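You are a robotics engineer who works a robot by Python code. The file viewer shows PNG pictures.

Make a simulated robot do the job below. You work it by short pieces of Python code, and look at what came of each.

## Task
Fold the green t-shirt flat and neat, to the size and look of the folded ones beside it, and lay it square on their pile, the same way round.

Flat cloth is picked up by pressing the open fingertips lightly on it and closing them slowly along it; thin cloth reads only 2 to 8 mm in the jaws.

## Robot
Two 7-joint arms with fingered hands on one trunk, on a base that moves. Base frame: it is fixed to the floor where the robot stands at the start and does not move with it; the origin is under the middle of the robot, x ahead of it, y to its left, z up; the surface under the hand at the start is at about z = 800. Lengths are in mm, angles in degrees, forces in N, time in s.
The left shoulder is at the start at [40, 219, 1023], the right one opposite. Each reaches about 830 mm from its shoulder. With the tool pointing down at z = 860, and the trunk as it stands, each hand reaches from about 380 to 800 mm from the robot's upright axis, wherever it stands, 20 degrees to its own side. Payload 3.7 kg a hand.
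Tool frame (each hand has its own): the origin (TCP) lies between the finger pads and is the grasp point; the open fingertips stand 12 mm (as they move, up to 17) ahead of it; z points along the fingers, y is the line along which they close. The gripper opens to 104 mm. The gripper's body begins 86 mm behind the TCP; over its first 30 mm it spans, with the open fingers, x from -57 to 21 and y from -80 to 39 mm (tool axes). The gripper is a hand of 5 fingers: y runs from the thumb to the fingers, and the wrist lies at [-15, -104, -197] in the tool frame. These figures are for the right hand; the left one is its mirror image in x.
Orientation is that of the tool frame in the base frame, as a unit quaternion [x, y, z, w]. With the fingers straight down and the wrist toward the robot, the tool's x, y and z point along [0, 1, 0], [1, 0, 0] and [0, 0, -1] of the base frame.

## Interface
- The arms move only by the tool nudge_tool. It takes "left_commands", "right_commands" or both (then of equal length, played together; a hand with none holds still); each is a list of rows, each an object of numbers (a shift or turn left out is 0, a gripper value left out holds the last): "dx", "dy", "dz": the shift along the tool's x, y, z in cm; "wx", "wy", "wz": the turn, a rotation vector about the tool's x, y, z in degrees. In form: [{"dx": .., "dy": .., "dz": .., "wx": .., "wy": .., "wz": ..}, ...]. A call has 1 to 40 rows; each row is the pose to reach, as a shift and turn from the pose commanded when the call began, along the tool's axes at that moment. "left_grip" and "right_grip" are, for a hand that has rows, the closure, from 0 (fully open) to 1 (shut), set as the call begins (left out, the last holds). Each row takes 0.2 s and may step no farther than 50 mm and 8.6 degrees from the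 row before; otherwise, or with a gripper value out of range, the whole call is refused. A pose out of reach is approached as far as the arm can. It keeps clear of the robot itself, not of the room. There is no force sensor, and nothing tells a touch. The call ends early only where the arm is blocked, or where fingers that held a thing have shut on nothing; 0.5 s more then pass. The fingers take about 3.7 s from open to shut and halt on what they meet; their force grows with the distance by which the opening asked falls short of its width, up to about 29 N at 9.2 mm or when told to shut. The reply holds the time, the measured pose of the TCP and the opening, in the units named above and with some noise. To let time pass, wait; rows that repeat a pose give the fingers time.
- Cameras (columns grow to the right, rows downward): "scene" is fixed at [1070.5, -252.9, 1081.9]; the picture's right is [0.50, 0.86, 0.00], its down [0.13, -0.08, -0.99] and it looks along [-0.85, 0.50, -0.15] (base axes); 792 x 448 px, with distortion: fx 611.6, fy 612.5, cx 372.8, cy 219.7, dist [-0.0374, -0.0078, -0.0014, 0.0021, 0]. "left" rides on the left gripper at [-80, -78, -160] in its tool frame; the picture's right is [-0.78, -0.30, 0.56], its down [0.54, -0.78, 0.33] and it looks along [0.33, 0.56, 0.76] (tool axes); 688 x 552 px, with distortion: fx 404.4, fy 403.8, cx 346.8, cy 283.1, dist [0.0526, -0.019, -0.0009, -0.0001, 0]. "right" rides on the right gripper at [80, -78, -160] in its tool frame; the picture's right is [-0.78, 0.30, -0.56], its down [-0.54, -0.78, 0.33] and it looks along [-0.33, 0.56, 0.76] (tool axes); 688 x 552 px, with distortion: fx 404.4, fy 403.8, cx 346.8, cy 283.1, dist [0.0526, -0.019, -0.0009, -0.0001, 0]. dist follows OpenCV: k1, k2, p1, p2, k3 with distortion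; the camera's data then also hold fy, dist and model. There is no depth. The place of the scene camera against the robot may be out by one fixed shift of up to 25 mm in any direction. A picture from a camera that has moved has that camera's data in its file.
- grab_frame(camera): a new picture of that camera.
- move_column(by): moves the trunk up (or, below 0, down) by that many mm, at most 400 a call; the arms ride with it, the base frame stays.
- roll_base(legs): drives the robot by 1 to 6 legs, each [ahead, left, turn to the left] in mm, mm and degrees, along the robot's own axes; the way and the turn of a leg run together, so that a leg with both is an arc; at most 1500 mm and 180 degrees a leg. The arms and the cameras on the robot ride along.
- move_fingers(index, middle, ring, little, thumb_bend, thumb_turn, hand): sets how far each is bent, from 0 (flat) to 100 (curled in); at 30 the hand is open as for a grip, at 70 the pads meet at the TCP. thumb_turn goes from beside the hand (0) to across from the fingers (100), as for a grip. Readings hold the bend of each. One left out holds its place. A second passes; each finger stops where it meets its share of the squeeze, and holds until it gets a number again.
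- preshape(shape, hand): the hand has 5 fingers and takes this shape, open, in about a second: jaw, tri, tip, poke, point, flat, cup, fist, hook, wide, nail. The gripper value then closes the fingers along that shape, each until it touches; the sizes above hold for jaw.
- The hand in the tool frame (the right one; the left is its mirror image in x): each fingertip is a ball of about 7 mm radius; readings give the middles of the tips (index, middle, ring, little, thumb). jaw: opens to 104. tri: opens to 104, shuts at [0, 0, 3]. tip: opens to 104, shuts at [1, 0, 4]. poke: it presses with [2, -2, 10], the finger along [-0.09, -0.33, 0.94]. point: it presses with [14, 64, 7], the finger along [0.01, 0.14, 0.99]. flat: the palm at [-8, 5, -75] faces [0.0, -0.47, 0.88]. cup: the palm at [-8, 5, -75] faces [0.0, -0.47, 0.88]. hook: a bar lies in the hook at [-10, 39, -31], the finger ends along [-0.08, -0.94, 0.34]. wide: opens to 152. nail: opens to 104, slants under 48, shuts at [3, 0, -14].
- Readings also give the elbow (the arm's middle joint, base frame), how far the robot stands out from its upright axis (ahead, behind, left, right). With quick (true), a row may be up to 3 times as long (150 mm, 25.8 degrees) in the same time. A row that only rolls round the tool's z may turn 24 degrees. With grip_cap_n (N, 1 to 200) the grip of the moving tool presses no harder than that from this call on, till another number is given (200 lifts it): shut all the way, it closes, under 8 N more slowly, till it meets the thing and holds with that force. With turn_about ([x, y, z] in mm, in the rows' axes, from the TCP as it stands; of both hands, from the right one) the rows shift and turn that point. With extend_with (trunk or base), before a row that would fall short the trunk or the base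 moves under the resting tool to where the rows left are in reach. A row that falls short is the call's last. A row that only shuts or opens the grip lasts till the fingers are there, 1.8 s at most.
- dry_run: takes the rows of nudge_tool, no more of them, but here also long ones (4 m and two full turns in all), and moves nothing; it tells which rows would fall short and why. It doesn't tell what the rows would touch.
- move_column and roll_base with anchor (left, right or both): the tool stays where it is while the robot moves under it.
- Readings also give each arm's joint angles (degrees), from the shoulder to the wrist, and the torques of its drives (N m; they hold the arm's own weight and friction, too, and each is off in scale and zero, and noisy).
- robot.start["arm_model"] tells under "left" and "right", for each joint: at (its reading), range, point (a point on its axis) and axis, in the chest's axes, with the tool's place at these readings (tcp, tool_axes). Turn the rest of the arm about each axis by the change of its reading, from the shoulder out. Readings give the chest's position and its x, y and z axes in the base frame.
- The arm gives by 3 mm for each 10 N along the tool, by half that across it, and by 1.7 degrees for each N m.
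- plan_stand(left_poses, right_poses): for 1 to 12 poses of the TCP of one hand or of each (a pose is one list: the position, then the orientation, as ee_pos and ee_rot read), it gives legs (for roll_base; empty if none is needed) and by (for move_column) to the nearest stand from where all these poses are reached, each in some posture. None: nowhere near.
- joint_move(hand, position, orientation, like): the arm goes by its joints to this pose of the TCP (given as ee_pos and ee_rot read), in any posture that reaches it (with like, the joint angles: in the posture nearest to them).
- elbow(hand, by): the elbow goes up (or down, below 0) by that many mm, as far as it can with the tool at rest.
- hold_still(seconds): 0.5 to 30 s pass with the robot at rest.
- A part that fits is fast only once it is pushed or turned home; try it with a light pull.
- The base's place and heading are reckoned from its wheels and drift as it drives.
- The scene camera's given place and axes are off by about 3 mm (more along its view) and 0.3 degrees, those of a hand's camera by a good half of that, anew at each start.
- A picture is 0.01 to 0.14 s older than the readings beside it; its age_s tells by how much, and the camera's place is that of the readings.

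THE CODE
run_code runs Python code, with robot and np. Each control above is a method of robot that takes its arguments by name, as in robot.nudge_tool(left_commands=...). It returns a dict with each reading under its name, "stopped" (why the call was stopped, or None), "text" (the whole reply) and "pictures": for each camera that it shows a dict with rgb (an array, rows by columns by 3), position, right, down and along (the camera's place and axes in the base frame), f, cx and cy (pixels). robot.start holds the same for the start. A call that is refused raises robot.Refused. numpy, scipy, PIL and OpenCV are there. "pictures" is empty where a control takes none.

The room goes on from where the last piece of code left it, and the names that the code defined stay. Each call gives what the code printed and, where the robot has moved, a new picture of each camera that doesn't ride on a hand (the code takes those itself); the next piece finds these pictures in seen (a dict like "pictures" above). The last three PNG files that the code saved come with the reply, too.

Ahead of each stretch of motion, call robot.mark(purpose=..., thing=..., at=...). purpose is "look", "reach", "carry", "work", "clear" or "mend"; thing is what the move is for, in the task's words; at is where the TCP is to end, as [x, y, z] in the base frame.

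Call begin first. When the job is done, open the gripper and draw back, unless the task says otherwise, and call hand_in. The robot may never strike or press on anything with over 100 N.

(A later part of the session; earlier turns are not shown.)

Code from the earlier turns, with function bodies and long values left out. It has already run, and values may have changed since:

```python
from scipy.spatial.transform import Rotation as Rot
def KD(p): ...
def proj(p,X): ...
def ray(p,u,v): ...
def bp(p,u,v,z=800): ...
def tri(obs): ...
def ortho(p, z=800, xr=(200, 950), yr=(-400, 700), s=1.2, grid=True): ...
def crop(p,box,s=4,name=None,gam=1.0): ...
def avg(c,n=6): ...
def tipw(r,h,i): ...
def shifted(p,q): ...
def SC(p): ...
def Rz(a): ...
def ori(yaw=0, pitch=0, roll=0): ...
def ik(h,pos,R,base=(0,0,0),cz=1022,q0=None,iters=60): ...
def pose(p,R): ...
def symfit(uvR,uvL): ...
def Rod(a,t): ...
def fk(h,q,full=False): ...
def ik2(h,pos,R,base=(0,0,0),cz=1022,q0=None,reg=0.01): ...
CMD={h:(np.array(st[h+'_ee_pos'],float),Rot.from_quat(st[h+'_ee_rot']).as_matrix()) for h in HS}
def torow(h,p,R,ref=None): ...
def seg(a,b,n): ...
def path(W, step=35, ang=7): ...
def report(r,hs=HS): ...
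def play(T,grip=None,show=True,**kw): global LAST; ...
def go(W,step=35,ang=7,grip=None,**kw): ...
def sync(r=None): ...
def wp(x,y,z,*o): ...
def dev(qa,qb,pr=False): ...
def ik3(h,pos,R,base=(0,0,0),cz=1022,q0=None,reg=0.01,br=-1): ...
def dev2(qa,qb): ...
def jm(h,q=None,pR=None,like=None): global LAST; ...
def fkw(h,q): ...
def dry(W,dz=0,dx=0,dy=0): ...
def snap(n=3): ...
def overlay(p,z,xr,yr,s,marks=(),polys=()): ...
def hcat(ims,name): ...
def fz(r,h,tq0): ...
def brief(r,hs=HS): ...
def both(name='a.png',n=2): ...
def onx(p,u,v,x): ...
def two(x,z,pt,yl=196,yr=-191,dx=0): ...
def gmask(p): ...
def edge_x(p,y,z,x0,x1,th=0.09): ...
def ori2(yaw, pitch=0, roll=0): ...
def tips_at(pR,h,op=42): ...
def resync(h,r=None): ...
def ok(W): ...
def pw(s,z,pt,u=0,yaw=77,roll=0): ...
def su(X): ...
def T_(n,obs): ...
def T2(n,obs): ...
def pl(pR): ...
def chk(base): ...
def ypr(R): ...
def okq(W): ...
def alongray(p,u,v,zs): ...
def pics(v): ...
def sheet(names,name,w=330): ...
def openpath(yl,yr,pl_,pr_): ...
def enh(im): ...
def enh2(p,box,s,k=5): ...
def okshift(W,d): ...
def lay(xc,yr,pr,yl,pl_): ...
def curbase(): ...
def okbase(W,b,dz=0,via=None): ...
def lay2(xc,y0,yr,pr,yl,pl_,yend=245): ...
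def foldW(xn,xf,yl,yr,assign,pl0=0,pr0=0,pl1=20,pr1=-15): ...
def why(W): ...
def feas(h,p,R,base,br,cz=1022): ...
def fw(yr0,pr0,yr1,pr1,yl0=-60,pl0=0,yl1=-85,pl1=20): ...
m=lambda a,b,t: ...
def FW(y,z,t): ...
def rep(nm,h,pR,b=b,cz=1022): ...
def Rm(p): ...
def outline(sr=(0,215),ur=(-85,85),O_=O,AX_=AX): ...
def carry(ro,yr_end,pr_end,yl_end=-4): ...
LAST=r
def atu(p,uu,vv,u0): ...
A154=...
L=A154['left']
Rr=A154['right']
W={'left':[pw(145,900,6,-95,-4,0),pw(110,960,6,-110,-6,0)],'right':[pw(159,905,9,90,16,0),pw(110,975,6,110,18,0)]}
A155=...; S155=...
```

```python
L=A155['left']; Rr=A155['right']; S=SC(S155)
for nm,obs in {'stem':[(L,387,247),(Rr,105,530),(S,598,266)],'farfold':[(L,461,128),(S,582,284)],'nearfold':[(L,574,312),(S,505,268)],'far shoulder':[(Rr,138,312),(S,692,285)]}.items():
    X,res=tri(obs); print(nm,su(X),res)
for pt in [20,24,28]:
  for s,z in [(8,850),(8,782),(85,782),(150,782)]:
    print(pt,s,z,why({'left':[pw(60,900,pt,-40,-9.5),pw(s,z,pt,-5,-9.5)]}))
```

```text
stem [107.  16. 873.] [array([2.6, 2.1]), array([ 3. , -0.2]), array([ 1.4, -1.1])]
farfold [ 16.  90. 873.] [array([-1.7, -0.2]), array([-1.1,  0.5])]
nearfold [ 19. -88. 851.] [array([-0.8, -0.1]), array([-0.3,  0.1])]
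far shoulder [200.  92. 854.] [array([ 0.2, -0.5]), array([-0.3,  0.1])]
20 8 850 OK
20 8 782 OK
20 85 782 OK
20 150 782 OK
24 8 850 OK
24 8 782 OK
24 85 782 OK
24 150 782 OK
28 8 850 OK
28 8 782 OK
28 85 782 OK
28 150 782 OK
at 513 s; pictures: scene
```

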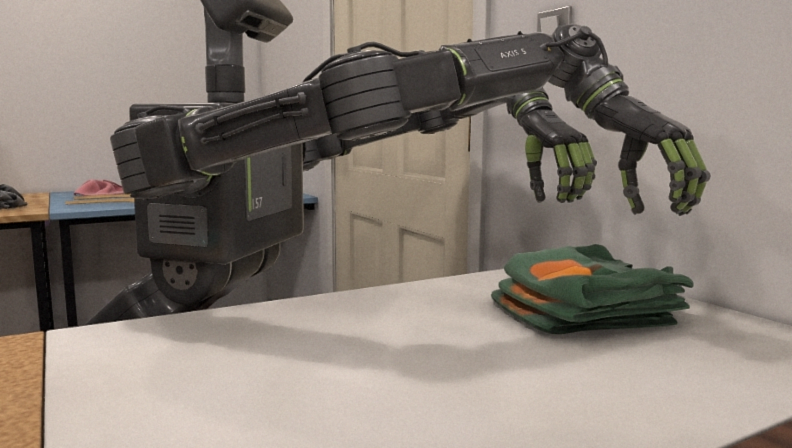

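```python
def camat(h,pR):
    p,R=pR; sx=1 if h=='right' else -1
    base=dict(A155[h]); R0=Rot.from_quat(LAST[h+'_ee_rot']).as_matrix(); p0=np.array(LAST[h+'_ee_pos'])
    D=R@R0.T
    c=dict(base); c['position']=p+D@(base['position']-p0)
    for k in ['right','down','along']: c[k]=D@base[k]
    return c
cor=[pw(s,865,0,u)[0] for s,u in [(0,-90),(0,90),(210,90),(210,-90)]]
for s,u,z,yaw,pt in [(-110,50,1000,65,10),(-60,120,1000,65,10),(-40,130,1020,70,0),(0,140,1020,80,0),(-20,130,1000,90,0),(-50,100,1000,100,5),(0,160,980,100,5),(-30,160,980,80,5)]:
    P=pw(s,z,pt,u,yaw); c=camat('right',P)
    print((s,u,z,yaw,pt),[tuple(proj(c,X).round().astype(int)) for X in cor],su(c['position']),why({'right':[P]}))
```

```text
(-110, 50, 1000, 65, 10) [(np.int64(44), np.int64(224)), (np.int64(286), np.int64(305)), (np.int64(297), np.int64(153)), (np.int64(131), np.int64(58))] [-189.  -55. 1144.] OK
(-60, 120, 1000, 65, 10) [(np.int64(-165), np.int64(242)), (np.int64(197), np.int64(335)), (np.int64(236), np.int64(151)), (np.int64(17), np.int64(35))] [-139.   15. 1144.] OK
(-40, 130, 1020, 70, 0) [(np.int64(-125), np.int64(225)), (np.int64(195), np.int64(331)), (np.int64(263), np.int64(141)), (np.int64(58), np.int64(18))] [-102.   37. 1180.] OK
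(0, 140, 1020, 80, 0) [(np.int64(-140), np.int64(220)), (np.int64(167), np.int64(367)), (np.int64(279), np.int64(180)), (np.int64(98), np.int64(45))] [ -77.   59. 1180.] OK
(-20, 130, 1000, 90, 0) [(np.int64(-28), np.int64(155)), (np.int64(211), np.int64(338)), (np.int64(337), np.int64(185)), (np.int64(195), np.int64(44))] [-110.   63. 1160.] OK
(-50, 100, 1000, 100, 5) [(np.int64(100), np.int64(174)), (np.int64(266), np.int64(353)), (np.int64(381), np.int64(236)), (np.int64(276), np.int64(109))] [-163.   55. 1152.] OK
(0, 160, 980, 100, 5) [(np.int64(-49), np.int64(101)), (np.int64(169), np.int64(327)), (np.int64(334), np.int64(203)), (np.int64(211), np.int64(55))] [-113.  115. 1132.] OK
(-30, 160, 980, 80, 5) [(np.int64(-175), np.int64(134)), (np.int64(168), np.int64(316)), (np.int64(278), np.int64(144)), (np.int64(89), np.int64(-4))] [-121.   79. 1132.] OK
at 513 s; pictures: scene
```

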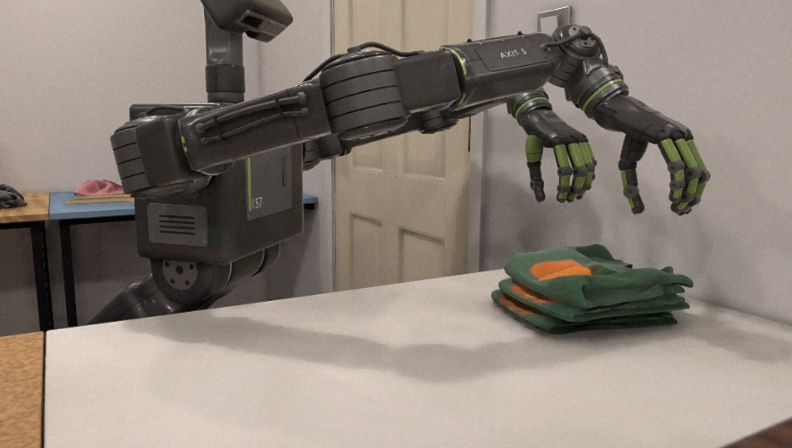

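```python
r=robot.preshape(shape='flat',hand='left'); LAST=r
print(r['left_fingertips'],r['left_bend'])
W={'left':[pw(50,915,16,-50,-9.5),pw(10,860,26,-5,-9.5)],'right':[pw(0,1000,8,100,42),pw(-110,1005,10,55,65)]}
print(why(W))
T=np.array(r['left_fingertips']); P=W['left'][-1]
print([su(P[0]+P[1]@t) for t in T], su(P[0]+P[1]@np.array([8,5,-75])))
if ok(W):
    r=go(W,step=30,ang=6)
    A156=both('a.png',3); S156=avg('scene',6); crop(S156,(400,150,720,350),3,'s.png',0.8)
```

```text
[[-10.8, 94.5, -23.4], [10.8, 104.7, -17.3], [32.4, 91.1, -16.4], [53.4, 72.0, -31.7], [-44.7, 55.2, -45.6]] [2.0, 1.0, 6.0, 6.0, 33.0, 11.0]
OK
[array([ -1.,  70., 922.]), array([ 21.,  82., 921.]), array([ 42.,  70., 915.]), array([ 63.,  46., 920.]), array([-35.,  25., 925.])] [ 18. -33. 930.]
t 517.4 stopped None chest [34.0, 33.9, 1023.9] out [620.0, 410.0, 420.0, 550.0]
left [469.2, 351.2, 859.1] err [-0.5  2.5 -0.9] [-0.1 -0.2 -0.1] open 0.0 elbow [25.9, 519.1, 1009.2]
   q [87.0, 30.5, -92.2, 101.5, 50.7, -29.8, 41.1] tq [17.96, 0.49, 11.5, 0.11, -0.42, 0.73, -0.01]
   tips [[-12.8, 95.7, -24.3], [10.9, 105.7, -19.6], [33.0, 97.3, -24.0], [55.2, 75.5, -36.2], [-40.0, 55.4, -46.7]]
right [507.6, 221.7, 1004.8] err [-1.5  1.3 -0.2] [-0.2  0.  -0. ] open 36.9 elbow [513.0, -177.9, 1078.8]
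   q [106.1, 58.9, -77.2, 116.9, 80.9, -72.5, 39.3] tq [11.43, -2.17, 6.08, -1.95, -0.66, 0.6, 0.04]
   tips [[6.7, 27.7, 3.9], [-11.5, 27.1, 4.4], [-28.3, 26.5, 0.0], [-42.9, 29.0, -11.9], [0.1, -26.8, 3.1]]
at 517 s; pictures: scene, a.png, s.png
```

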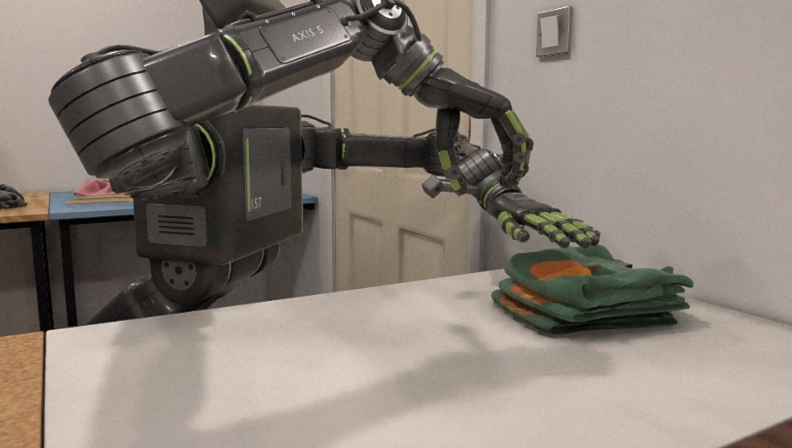

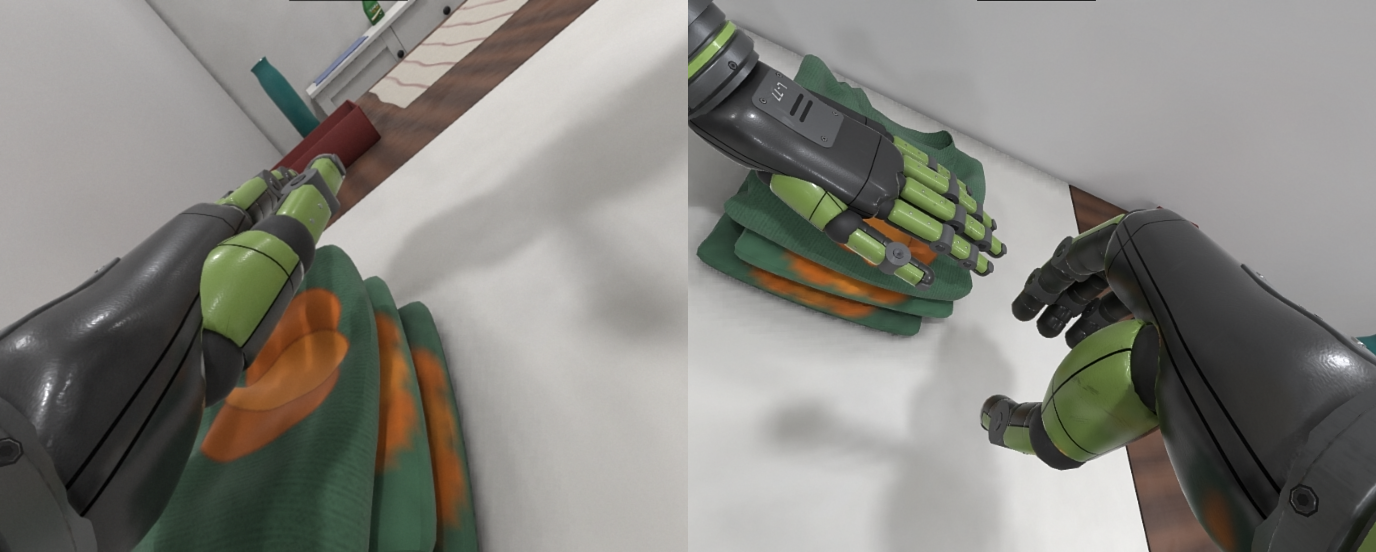

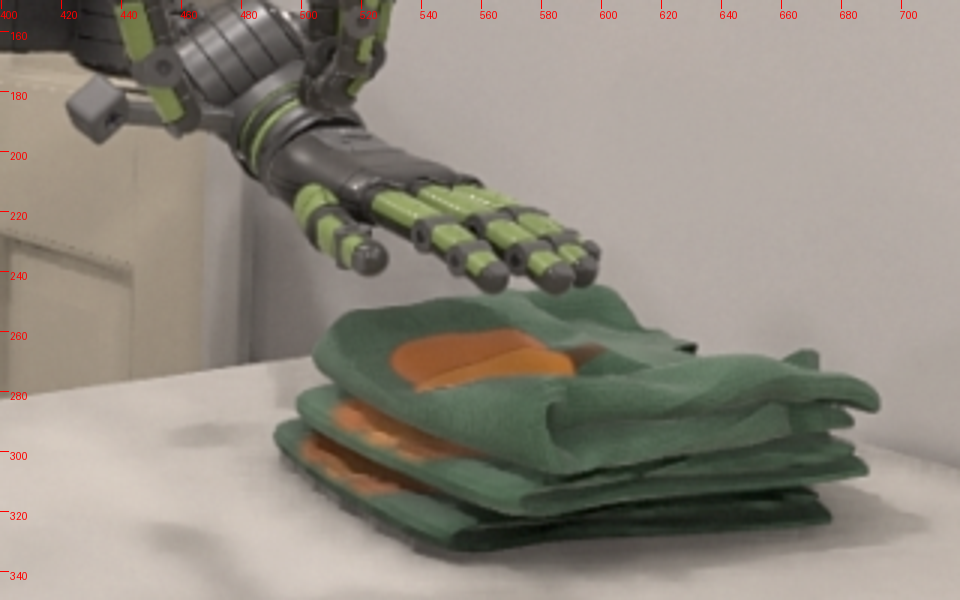

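```python
W={'left':[pw(18,832,31,3,-9.5),pw(18,789,31,3,-9.5)]}
if ok(W):
    robot.mark(purpose='work',thing='green t-shirt: pat the front fold flat',at=[float(v) for v in W['left'][-1][0]])
    r=go(W,step=[16,9],ang=5)
    A157=both('a.png',3); S157=avg('scene',6); crop(S157,(400,190,720,350),3,'s.png',0.8)
```

```text
t 519.2 stopped None chest [33.6, 33.6, 1024.1] out [630.0, 410.0, 420.0, 550.0]
left [478.2, 357.1, 790.2] err [-0.7  1.8  1.2] [ 0.2  0.  -0.2] open 0.0 elbow [19.9, 510.0, 941.1]
   q [72.8, 29.9, -89.0, 96.9, 33.1, -22.2, 44.7] tq [15.9, 0.9, 9.46, 0.56, -0.36, 0.45, -0.05]
   tips [[-12.8, 95.7, -24.3], [11.1, 107.2, -19.9], [32.8, 97.8, -24.6], [55.2, 75.5, -36.2], [-40.0, 55.4, -46.7]]
at 519 s; pictures: scene, a.png, s.png
```

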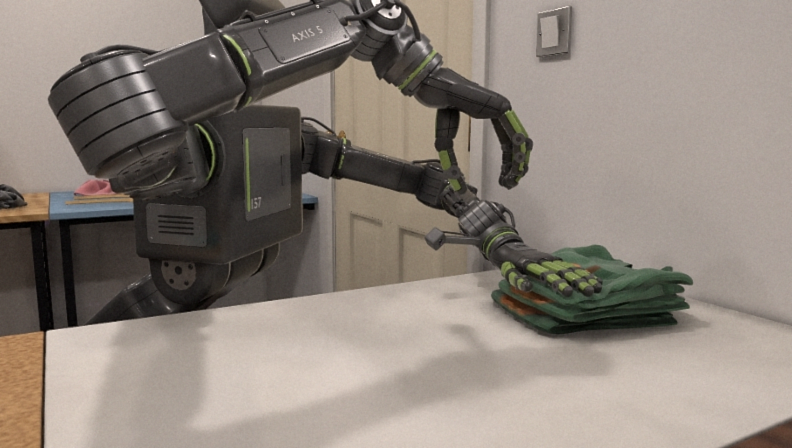

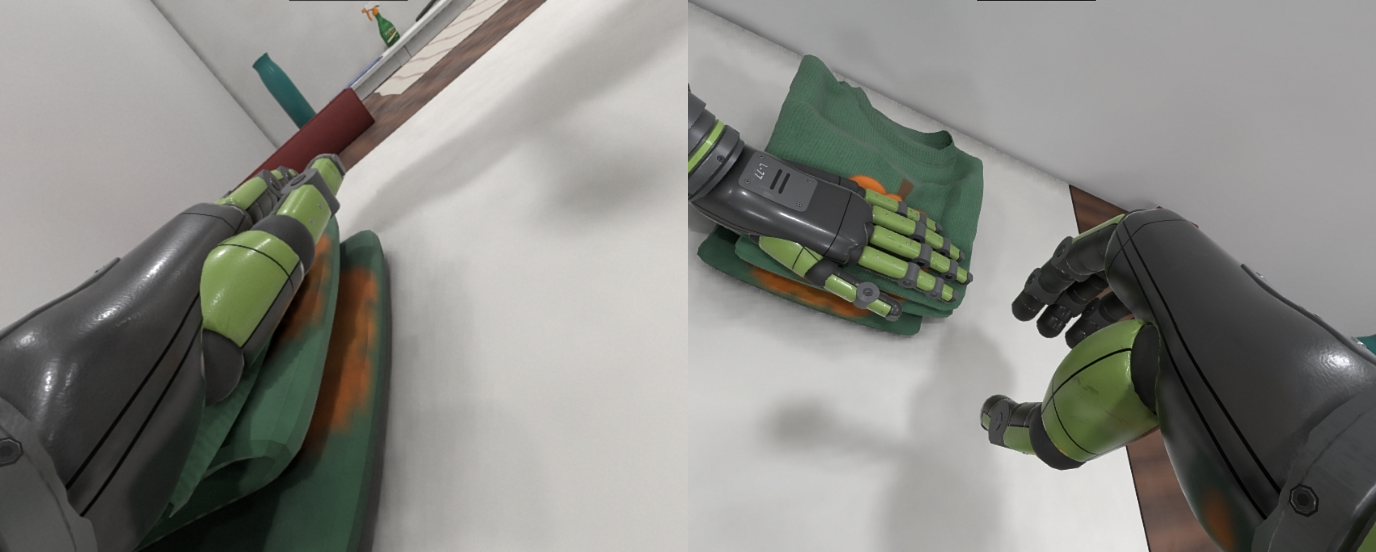

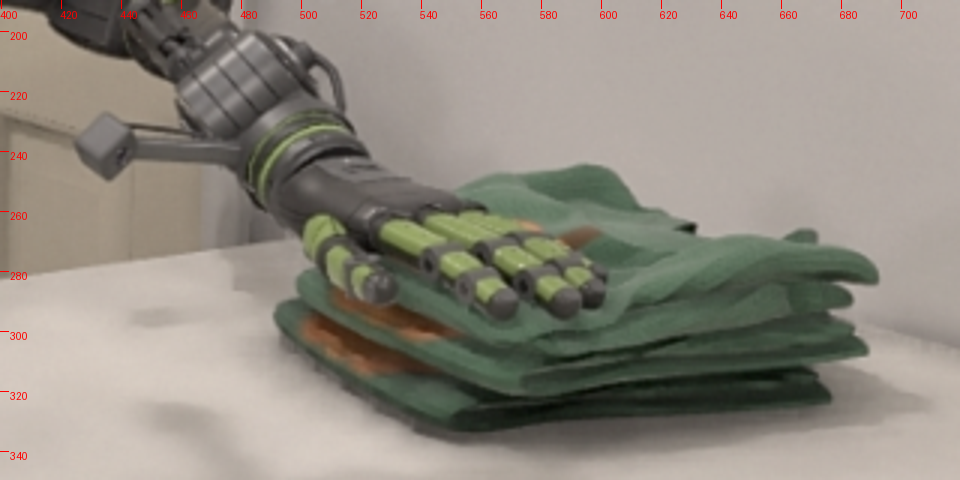

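```python
P=pw(18,783,31,3,-9.5)
r=play({'left':seg(CMD['left'],P,2)+[P]*6})
A158=both('a.png',2)
r=go({'left':[pw(18,850,31,3,-9.5)]},step=18)
A159=both('b.png',3); S159=avg('scene',6); crop(S159,(470,220,720,350),4,'s.png',0.8)
```

```text
t 521.2 stopped None chest [33.3, 33.3, 1024.0] out [630.0, 420.0, 420.0, 550.0]
left [478.1, 357.2, 787.3] err [-0.8  1.9  4.3] [ 0.3  0.  -0.2] open 96.0 elbow [20.0, 508.7, 939.0]
   q [72.5, 29.8, -89.0, 96.6, 32.8, -22.1, 44.6] tq [13.44, 1.37, 6.55, 0.29, -0.08, 0.14, -0.04]
   tips [[-12.3, 95.6, -23.7], [11.1, 107.2, -19.9], [32.8, 97.8, -24.6], [54.9, 75.1, -36.2], [-36.3, 57.2, -46.4]]
t 522.7 stopped None chest [34.0, 34.0, 1024.2] out [630.0, 410.0, 420.0, 550.0]
left [477.6, 356.8, 850.0] err [-1.3  1.5  0. ] [-0.   0.1 -0.2] open 96.0 elbow [20.9, 519.1, 982.9]
   q [81.5, 31.1, -89.7, 100.4, 42.4, -25.7, 43.5] tq [17.85, 1.23, 11.6, 0.59, -0.44, 0.83, -0.07]
   tips [[-10.7, 96.5, -23.3], [11.1, 107.2, -19.9], [33.6, 96.5, -24.2], [54.9, 75.1, -36.2], [-41.7, 56.7, -46.6]]
at 523 s; pictures: scene, a.png, b.png, s.png
```

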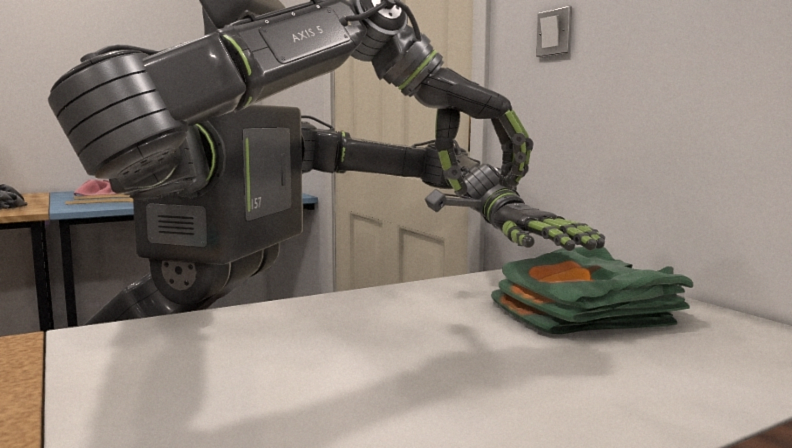

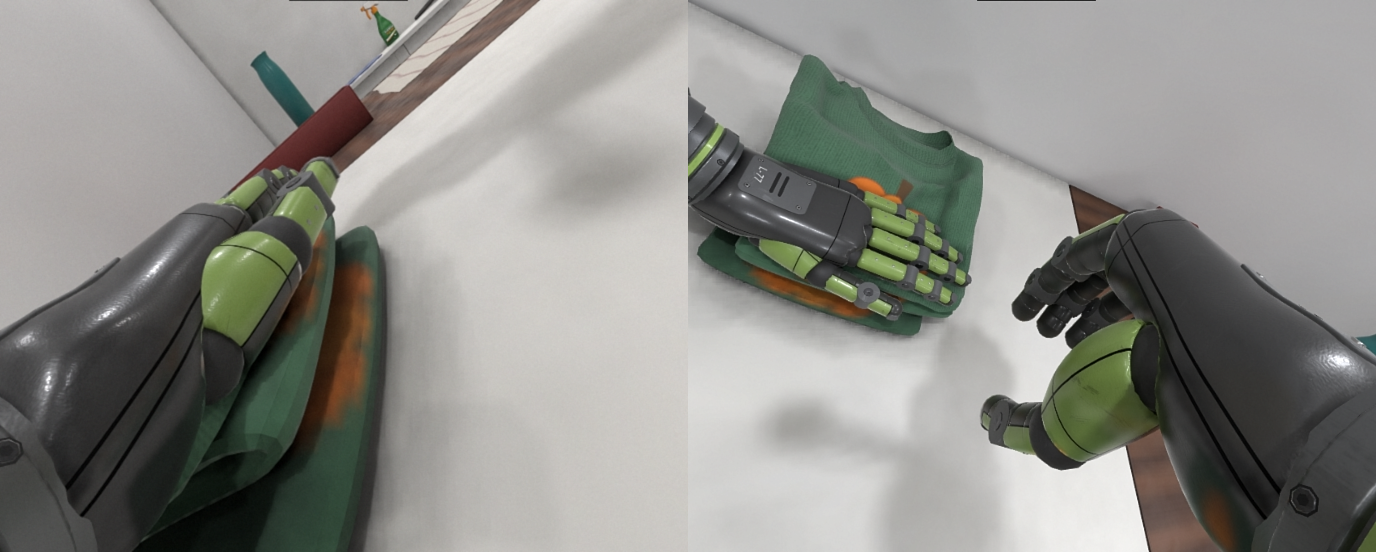

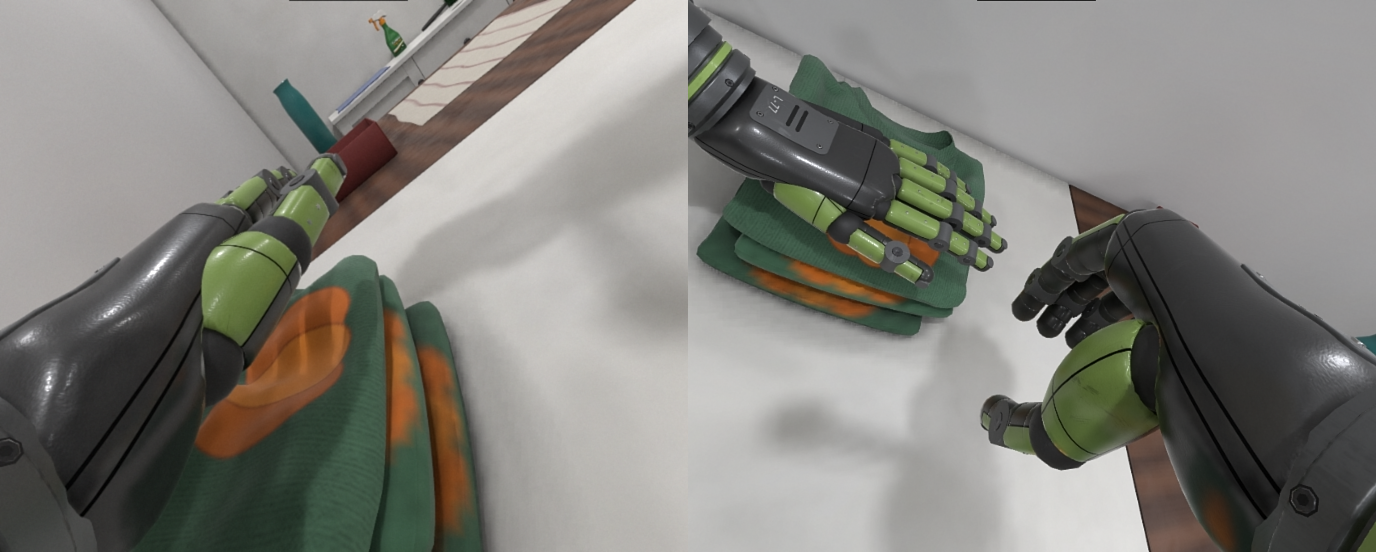

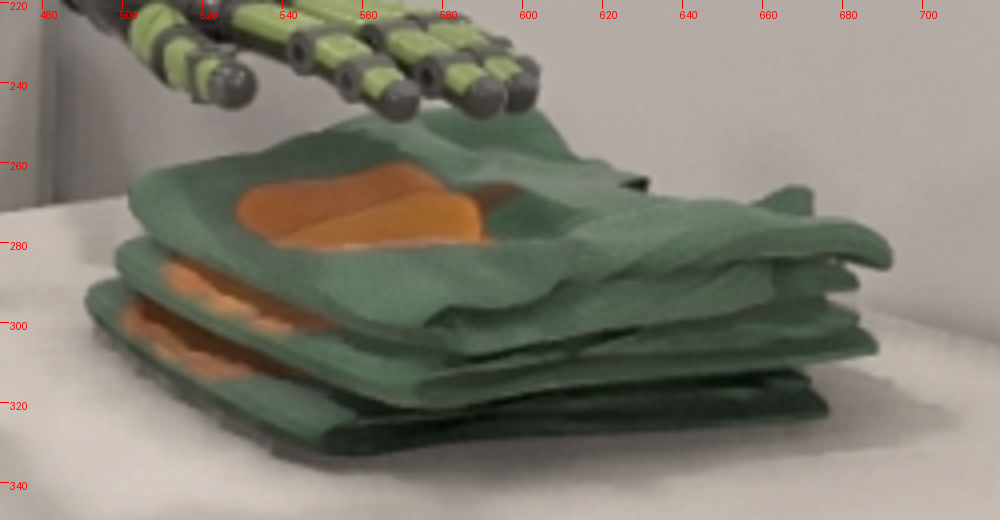

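```python
r=robot.grab_frame(camera='scene'); print(r['time_s'] if 'time_s' in r else r.keys())
print({h:su(CMD[h][0]) for h in CMD}); print(LAST['left_ee_pos'],LAST['right_ee_pos'])
for s in [90,150]:
    for yaw in [-9.5,-4]:
        P=pw(s,787,31,0,yaw)
        t=robot.dry_run(left_commands=[torow('left',*pw(s,850,31,0,yaw)),torow('left',*P)])
        print(s,yaw,'every row is in reach' in t['text'])
        q,e,pts=feas('left',P[0],P[1],(31.1,33.3,42.4),-1)
        print('   ',np.round(q),round(e,1),np.round(pts))
```

```text
dict_keys(['stopped', 'text', 'taken', 'pictures'])
{'left': array([ 18.,   3., 850.]), 'right': array([-110.,   55., 1005.])}
[477.6, 356.8, 850.0] [507.7, 221.5, 1004.7]
90 -9.5 True
    [  81.   31. -100.   85.   59.   -8.   26.] 0.0 [[ -40.  172. 1023.]
 [ -86.  223. 1023.]
 [ -59.  313. 1011.]
 [  22.  518.  978.]
 [ 114.  517.  952.]
 [ 302.  473.  902.]
 [ 352.  465.  882.]]
90 -4 True
    [ 73.  31. -88.  89.  40. -19.  39.] 0.0 [[ -40.  172. 1023.]
 [ -86.  223. 1023.]
 [ -62.  312. 1000.]
 [  14.  514.  944.]
 [ 108.  508.  927.]
 [ 298.  455.  902.]
 [ 349.  452.  882.]]
150 -9.5 True
    [ 69.  29. -76.  72. 100. -22. -31.] 0.0 [[ -40.  172. 1023.]
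 [ -86.  223. 1023.]
 [ -60.  309.  993.]
 [  20.  505.  923.]
 [ 113.  527.  912.]
 [ 312.  532.  902.]
 [ 362.  524.  882.]]
150 -4 True
    [  83.   30. -102.   76.   81.   -6.    7.] 0.0 [[ -40.  172. 1023.]
 [ -86.  223. 1023.]
 [ -58.  313. 1013.]
 [  27.  518.  985.]
 [ 118.  530.  958.]
 [ 308.  514.  902.]
 [ 359.  511.  882.]]
at 523 s; pictures: scene
```

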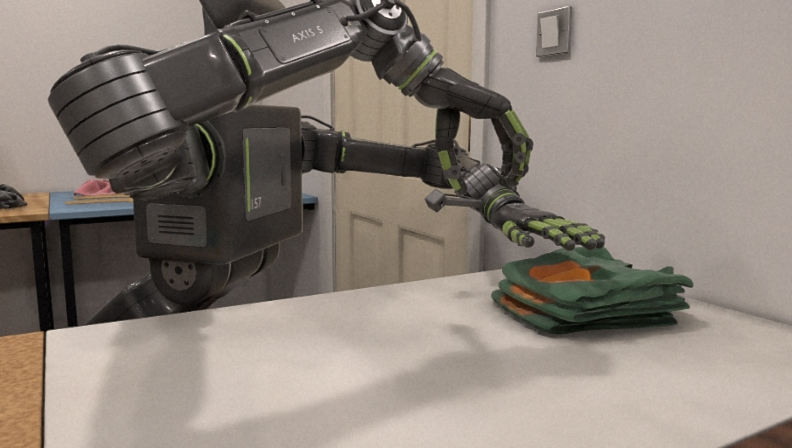

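```python
def pat(s,u,yaw=-9.5,z=785,up=845,pt=31,hold=3,roll=0):
    a=pw(s,up-8,pt,u,yaw,roll); b=pw(s,z,pt,u,yaw,roll)
    T=path({'left':[a,pw(s,z+12,pt,u,yaw,roll),b]},[25,14,5],5)
    T['left']+= [b]*hold
    robot.mark(purpose='work',thing='green t-shirt: pat it flat on the pile',at=[float(v) for v in b[0]])
    return play(T)
r=pat(92,6,z=785)
A160=both('a.png',2)
```

```text
t 525.8 stopped None chest [33.0, 33.2, 1024.2] out [690.0, 420.0, 430.0, 550.0]
left [492.8, 430.0, 792.8] err [-1.3  2.3  7.8] [-0.   0.5 -0.2] open 96.0 elbow [32.2, 516.1, 1003.9]
   q [87.1, 29.1, -107.1, 83.3, 58.8, -4.5, 31.8] tq [12.12, 0.34, 2.99, -0.26, -0.25, -0.29, -0.22]
   tips [[-10.7, 96.5, -23.3], [11.1, 107.2, -19.9], [33.8, 98.3, -25.7], [54.9, 75.1, -36.2], [-40.7, 56.7, -47.1]]
at 526 s; pictures: scene, a.png
```

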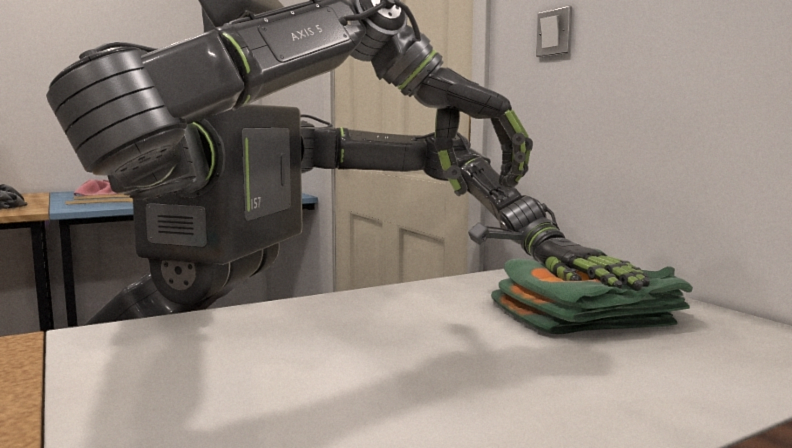

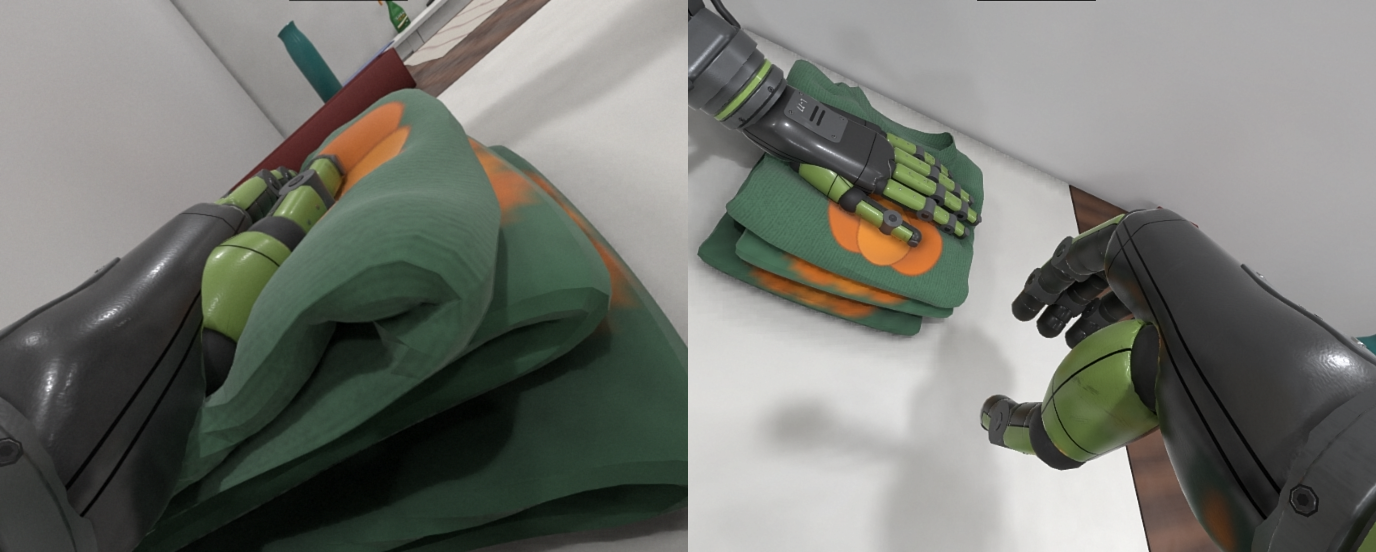

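```python
def pat2(s,u,yaw=-9.5,z=788,up=842,pt=31,hold=3,roll=0):
    c=CMD['left']; l=(np.array([c[0][0],c[0][1],max(up-6,c[0][2])]),c[1])
    a=pw(s,up,pt,u,yaw,roll); b=pw(s,z,pt,u,yaw,roll)
    Wp=([l] if c[0][2]<up-7 else [])+[a,pw(s,z+12,pt,u,yaw,roll),b]
    assert ok({'left':Wp})
    T=path({'left':Wp},([16] if len(Wp)==4 else [])+[25,14,5],5)
    T['left']+= [b]*hold
    robot.mark(purpose='work',thing='green t-shirt: pat it flat on the pile',at=[float(v) for v in b[0]])
    return play(T)
r=pat2(152,-12,yaw=-6,z=788)
A161=both('a.png',2); S161=avg('scene',6); crop(S161,(470,200,720,350),4,'s.png',0.8)
```

```text
t 530.3 stopped None chest [33.1, 33.4, 1024.2] out [720.0, 420.0, 430.0, 550.0]
left [485.3, 491.4, 793.8] err [-1.   1.5  5.8] [-0.4  0.2  0. ] open 96.0 elbow [35.0, 515.0, 1043.0]
   q [95.8, 28.1, -122.9, 77.0, 67.1, 7.1, 34.3] tq [13.52, 0.55, 5.12, -0.59, -0.45, -0.25, -0.28]
   tips [[-10.7, 96.5, -23.3], [11.1, 107.2, -19.9], [32.6, 98.4, -23.9], [54.9, 75.1, -36.2], [-40.7, 56.7, -47.1]]
at 530 s; pictures: scene, a.png, s.png
```

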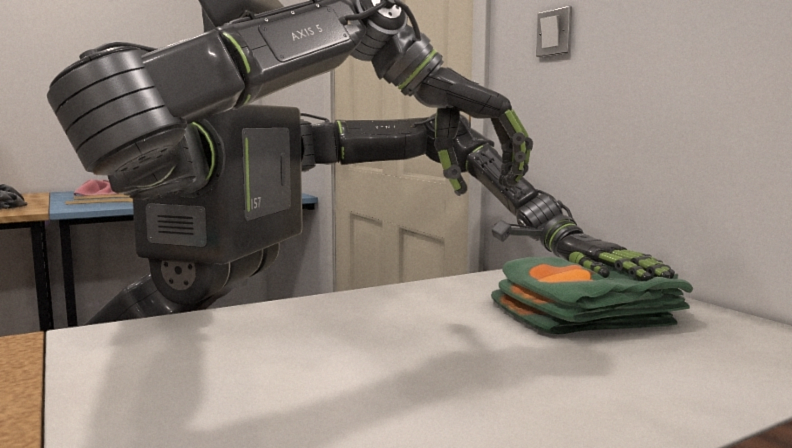

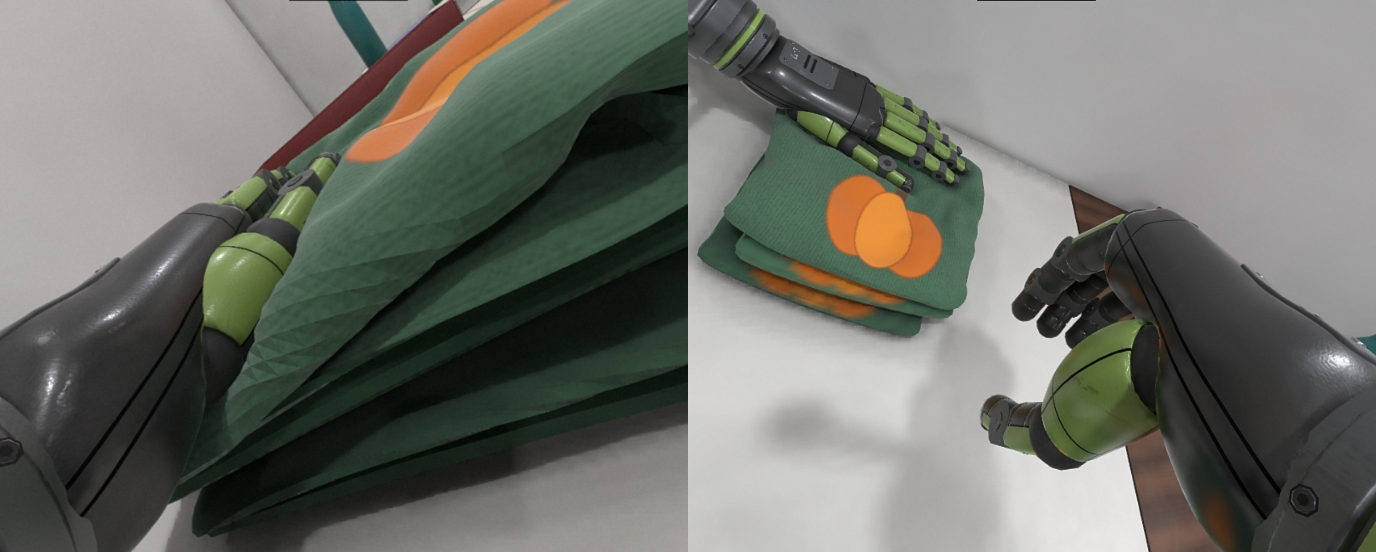

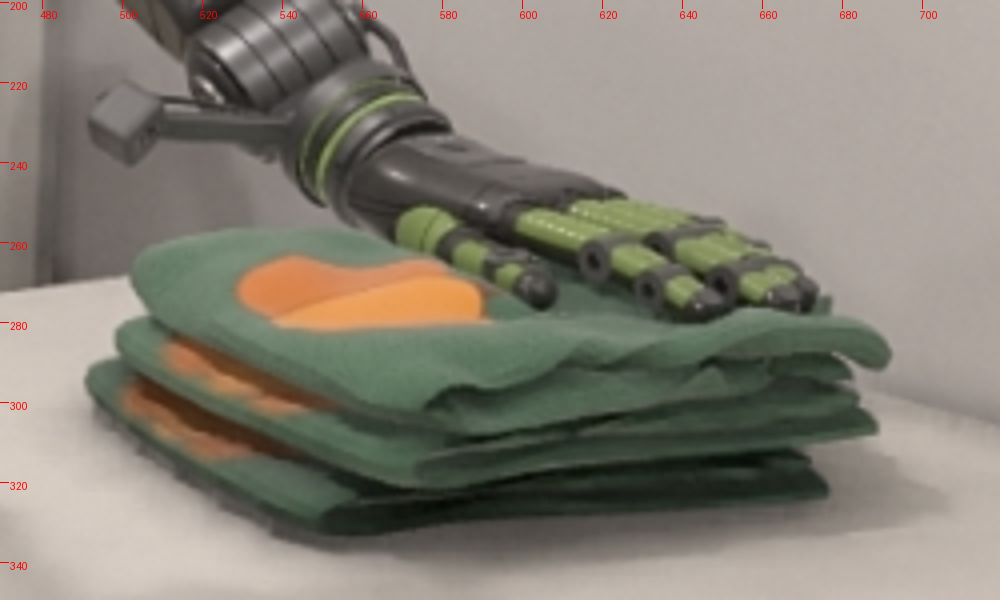

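```python
W={'left':[pw(152,840,31,-12,-6),pw(95,925,15,-150,-6)]}
c=camat('left',W['left'][-1]) if False else None
if ok(W):
    robot.mark(purpose='clear',thing='green t-shirt on the pile',at=[float(v) for v in W['left'][-1][0]])
    r=go(W,step=[16,32],ang=5)
    A162=both('a.png',4); S162=avg('scene',8); crop(S162,(470,220,720,350),4,'s.png',0.8)
    crop(A162['right'],(0,30,320,350),3,'b.png',0.8)
```

```text
t 533.8 stopped None chest [33.5, 34.0, 1023.4] out [610.0, 420.0, 480.0, 550.0]
left [339.4, 458.0, 925.3] err [-1.3  1.5  0.3] [ 0.1 -0.1 -0. ] open 96.0 elbow [-76.0, 475.0, 1216.0]
   q [140.8, 36.6, -146.9, 109.0, -34.8, 10.9, 156.2] tq [15.02, -2.02, 8.25, -2.91, 0.0, -0.64, -0.01]
   tips [[-10.7, 96.5, -23.3], [11.1, 107.2, -19.9], [32.6, 98.4, -23.9], [54.9, 75.1, -36.2], [-40.7, 56.7, -47.1]]
at 534 s; pictures: scene, a.png, s.png, b.png
```

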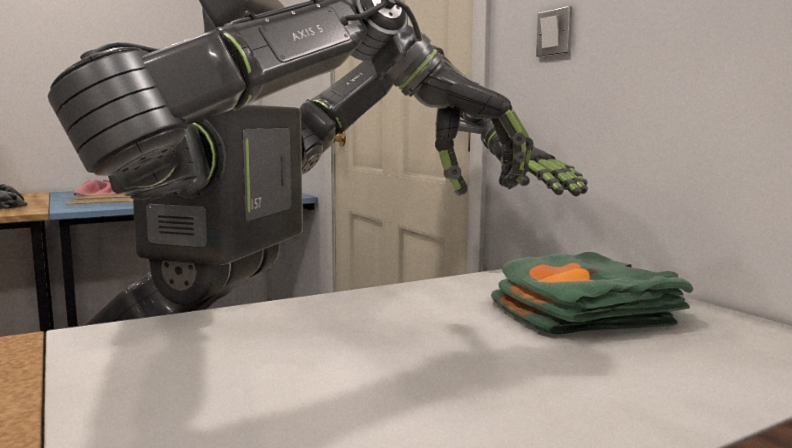

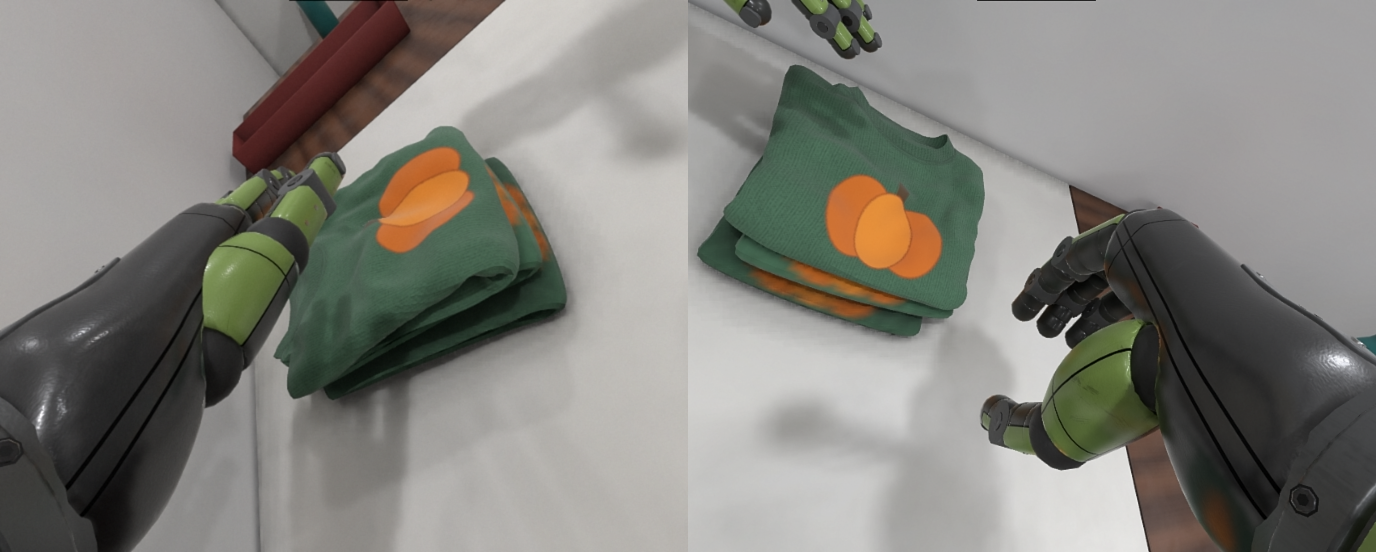

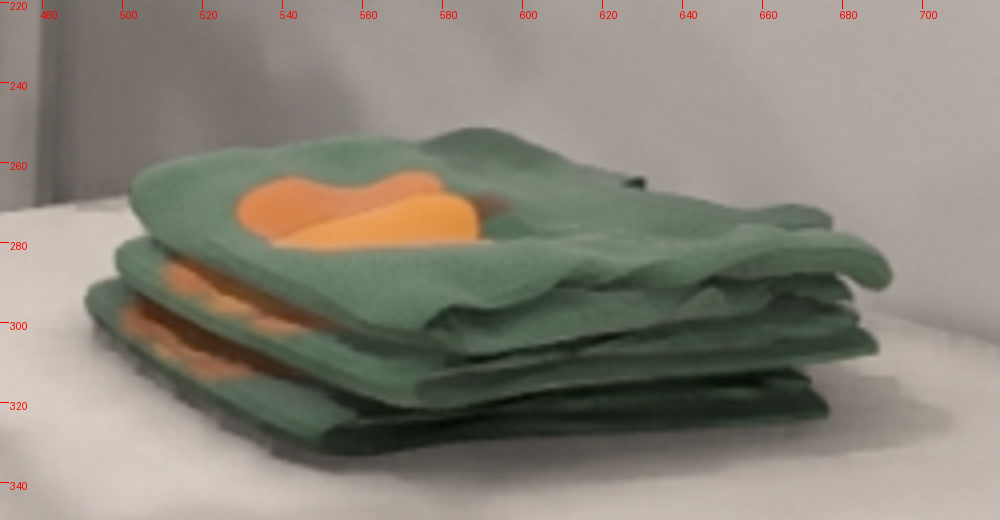

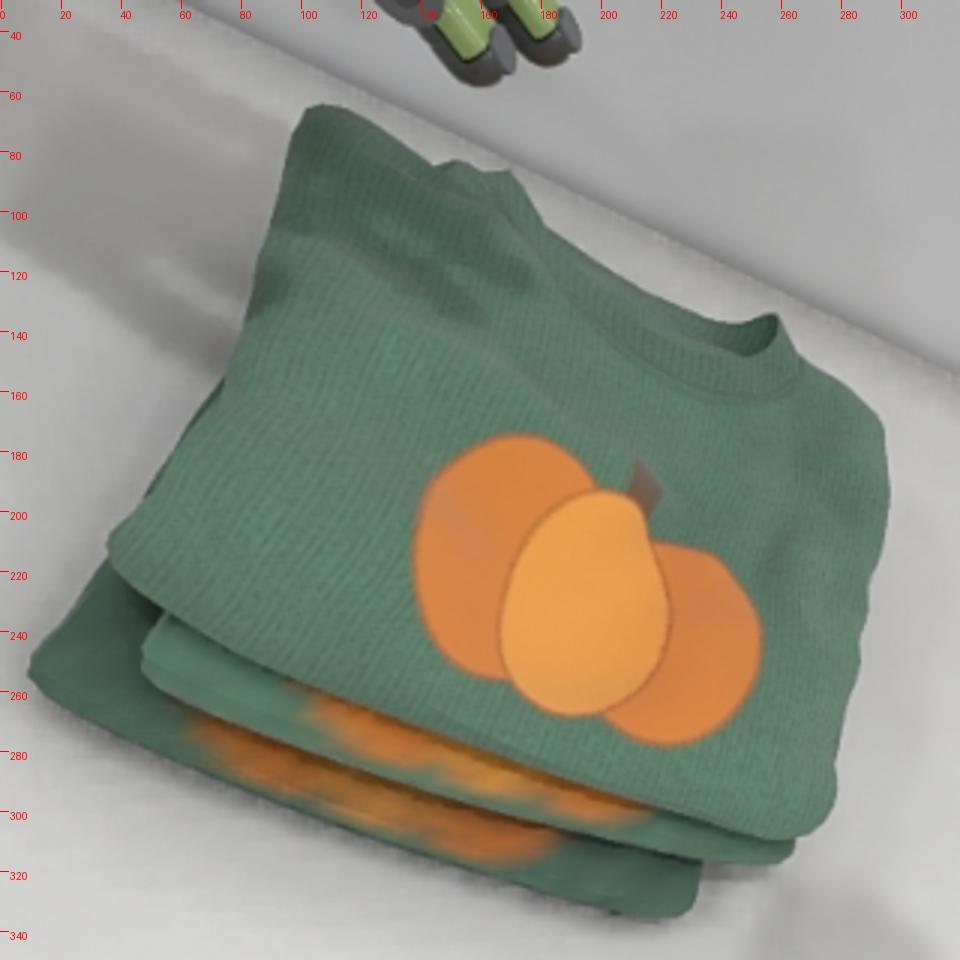

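```python
L=A162['left']; Rr=A162['right']; S=SC(S162)
crop(L,(260,110,580,410),3.2,'a.png',0.75)
pts={'near front':[(Rr,37,213),(L,516,272),(S,502,267)],'far front':[(Rr,270,306),(L,447,127),(S,578,301)],'near shoulder':[(Rr,104,66),(L,294,396)],'far shoulder':[(Rr,293,170),(S,691,288)],
'collar near':[(Rr,169,87),(L,275,356),(S,630,265)],'collar far':[(Rr,258,135),(S,676,274)],'stem':[(Rr,216,188),(S,594,271)],
'pile near front':[(Rr,48,250),(L,541,262),(S,499,285)],'pile far front':[(Rr,261,316),(S,574,318)],'low near front':[(Rr,10,252),(L,566,303),(S,491,296)],'low far front':[(Rr,228,332),(S,549,330)]}
for nm,obs in pts.items():
    X,res=tri(obs); print(nm,su(X),[tuple(x) for x in res])
im=overlay(Rr,858,(350,640),(290,600),3,polys=[[pw(s,0,0,u)[0] for s,u in [(0,-90),(0,90),(210,90),(210,-90),(0,-90)]]]); im.save('b.png')
```

```text
near front [ 19. -94. 853.] [(np.float64(2.7), np.float64(1.7)), (np.float64(2.8), np.float64(2.7)), (np.float64(0.5), np.float64(-1.2))]
far front [  9.  91. 854.] [(np.float64(5.6), np.float64(-1.1)), (np.float64(2.5), np.float64(4.8)), (np.float64(-1.9), np.float64(-1.3))]
near shoulder [ 194. -103.  861.] [(np.float64(1.1), np.float64(-1.5)), (np.float64(2.2), np.float64(0.5))]
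far shoulder [197.  96. 853.] [(np.float64(-1.4), np.float64(1.5)), (np.float64(1.2), np.float64(-1.4))]
collar near [226. -49. 851.] [(np.float64(2.0), np.float64(1.8)), (np.float64(2.9), np.float64(3.0)), (np.float64(0.6), np.float64(-2.1))]
collar far [220.  47. 857.] [(np.float64(-0.6), np.float64(0.6)), (np.float64(0.4), np.float64(-0.5))]
stem [103.  12. 865.] [(np.float64(-1.4), np.float64(1.4)), (np.float64(1.0), np.float64(-0.8))]
pile near front [  5. -79. 832.] [(np.float64(4.5), np.float64(3.6)), (np.float64(2.0), np.float64(4.9)), (np.float64(0.2), np.float64(-2.1))]
pile far front [  8.  89. 829.] [(np.float64(0.3), np.float64(-0.4)), (np.float64(-0.4), np.float64(0.3))]
low near front [   6. -100.  809.] [(np.float64(4.5), np.float64(5.4)), (np.float64(2.1), np.float64(5.8)), (np.float64(0.7), np.float64(-2.6))]
low far front [ -9.  66. 809.] [(np.float64(-1.1), np.float64(1.2)), (np.float64(1.0), np.float64(-0.5))]
at 534 s; pictures: a.png, b.png
```

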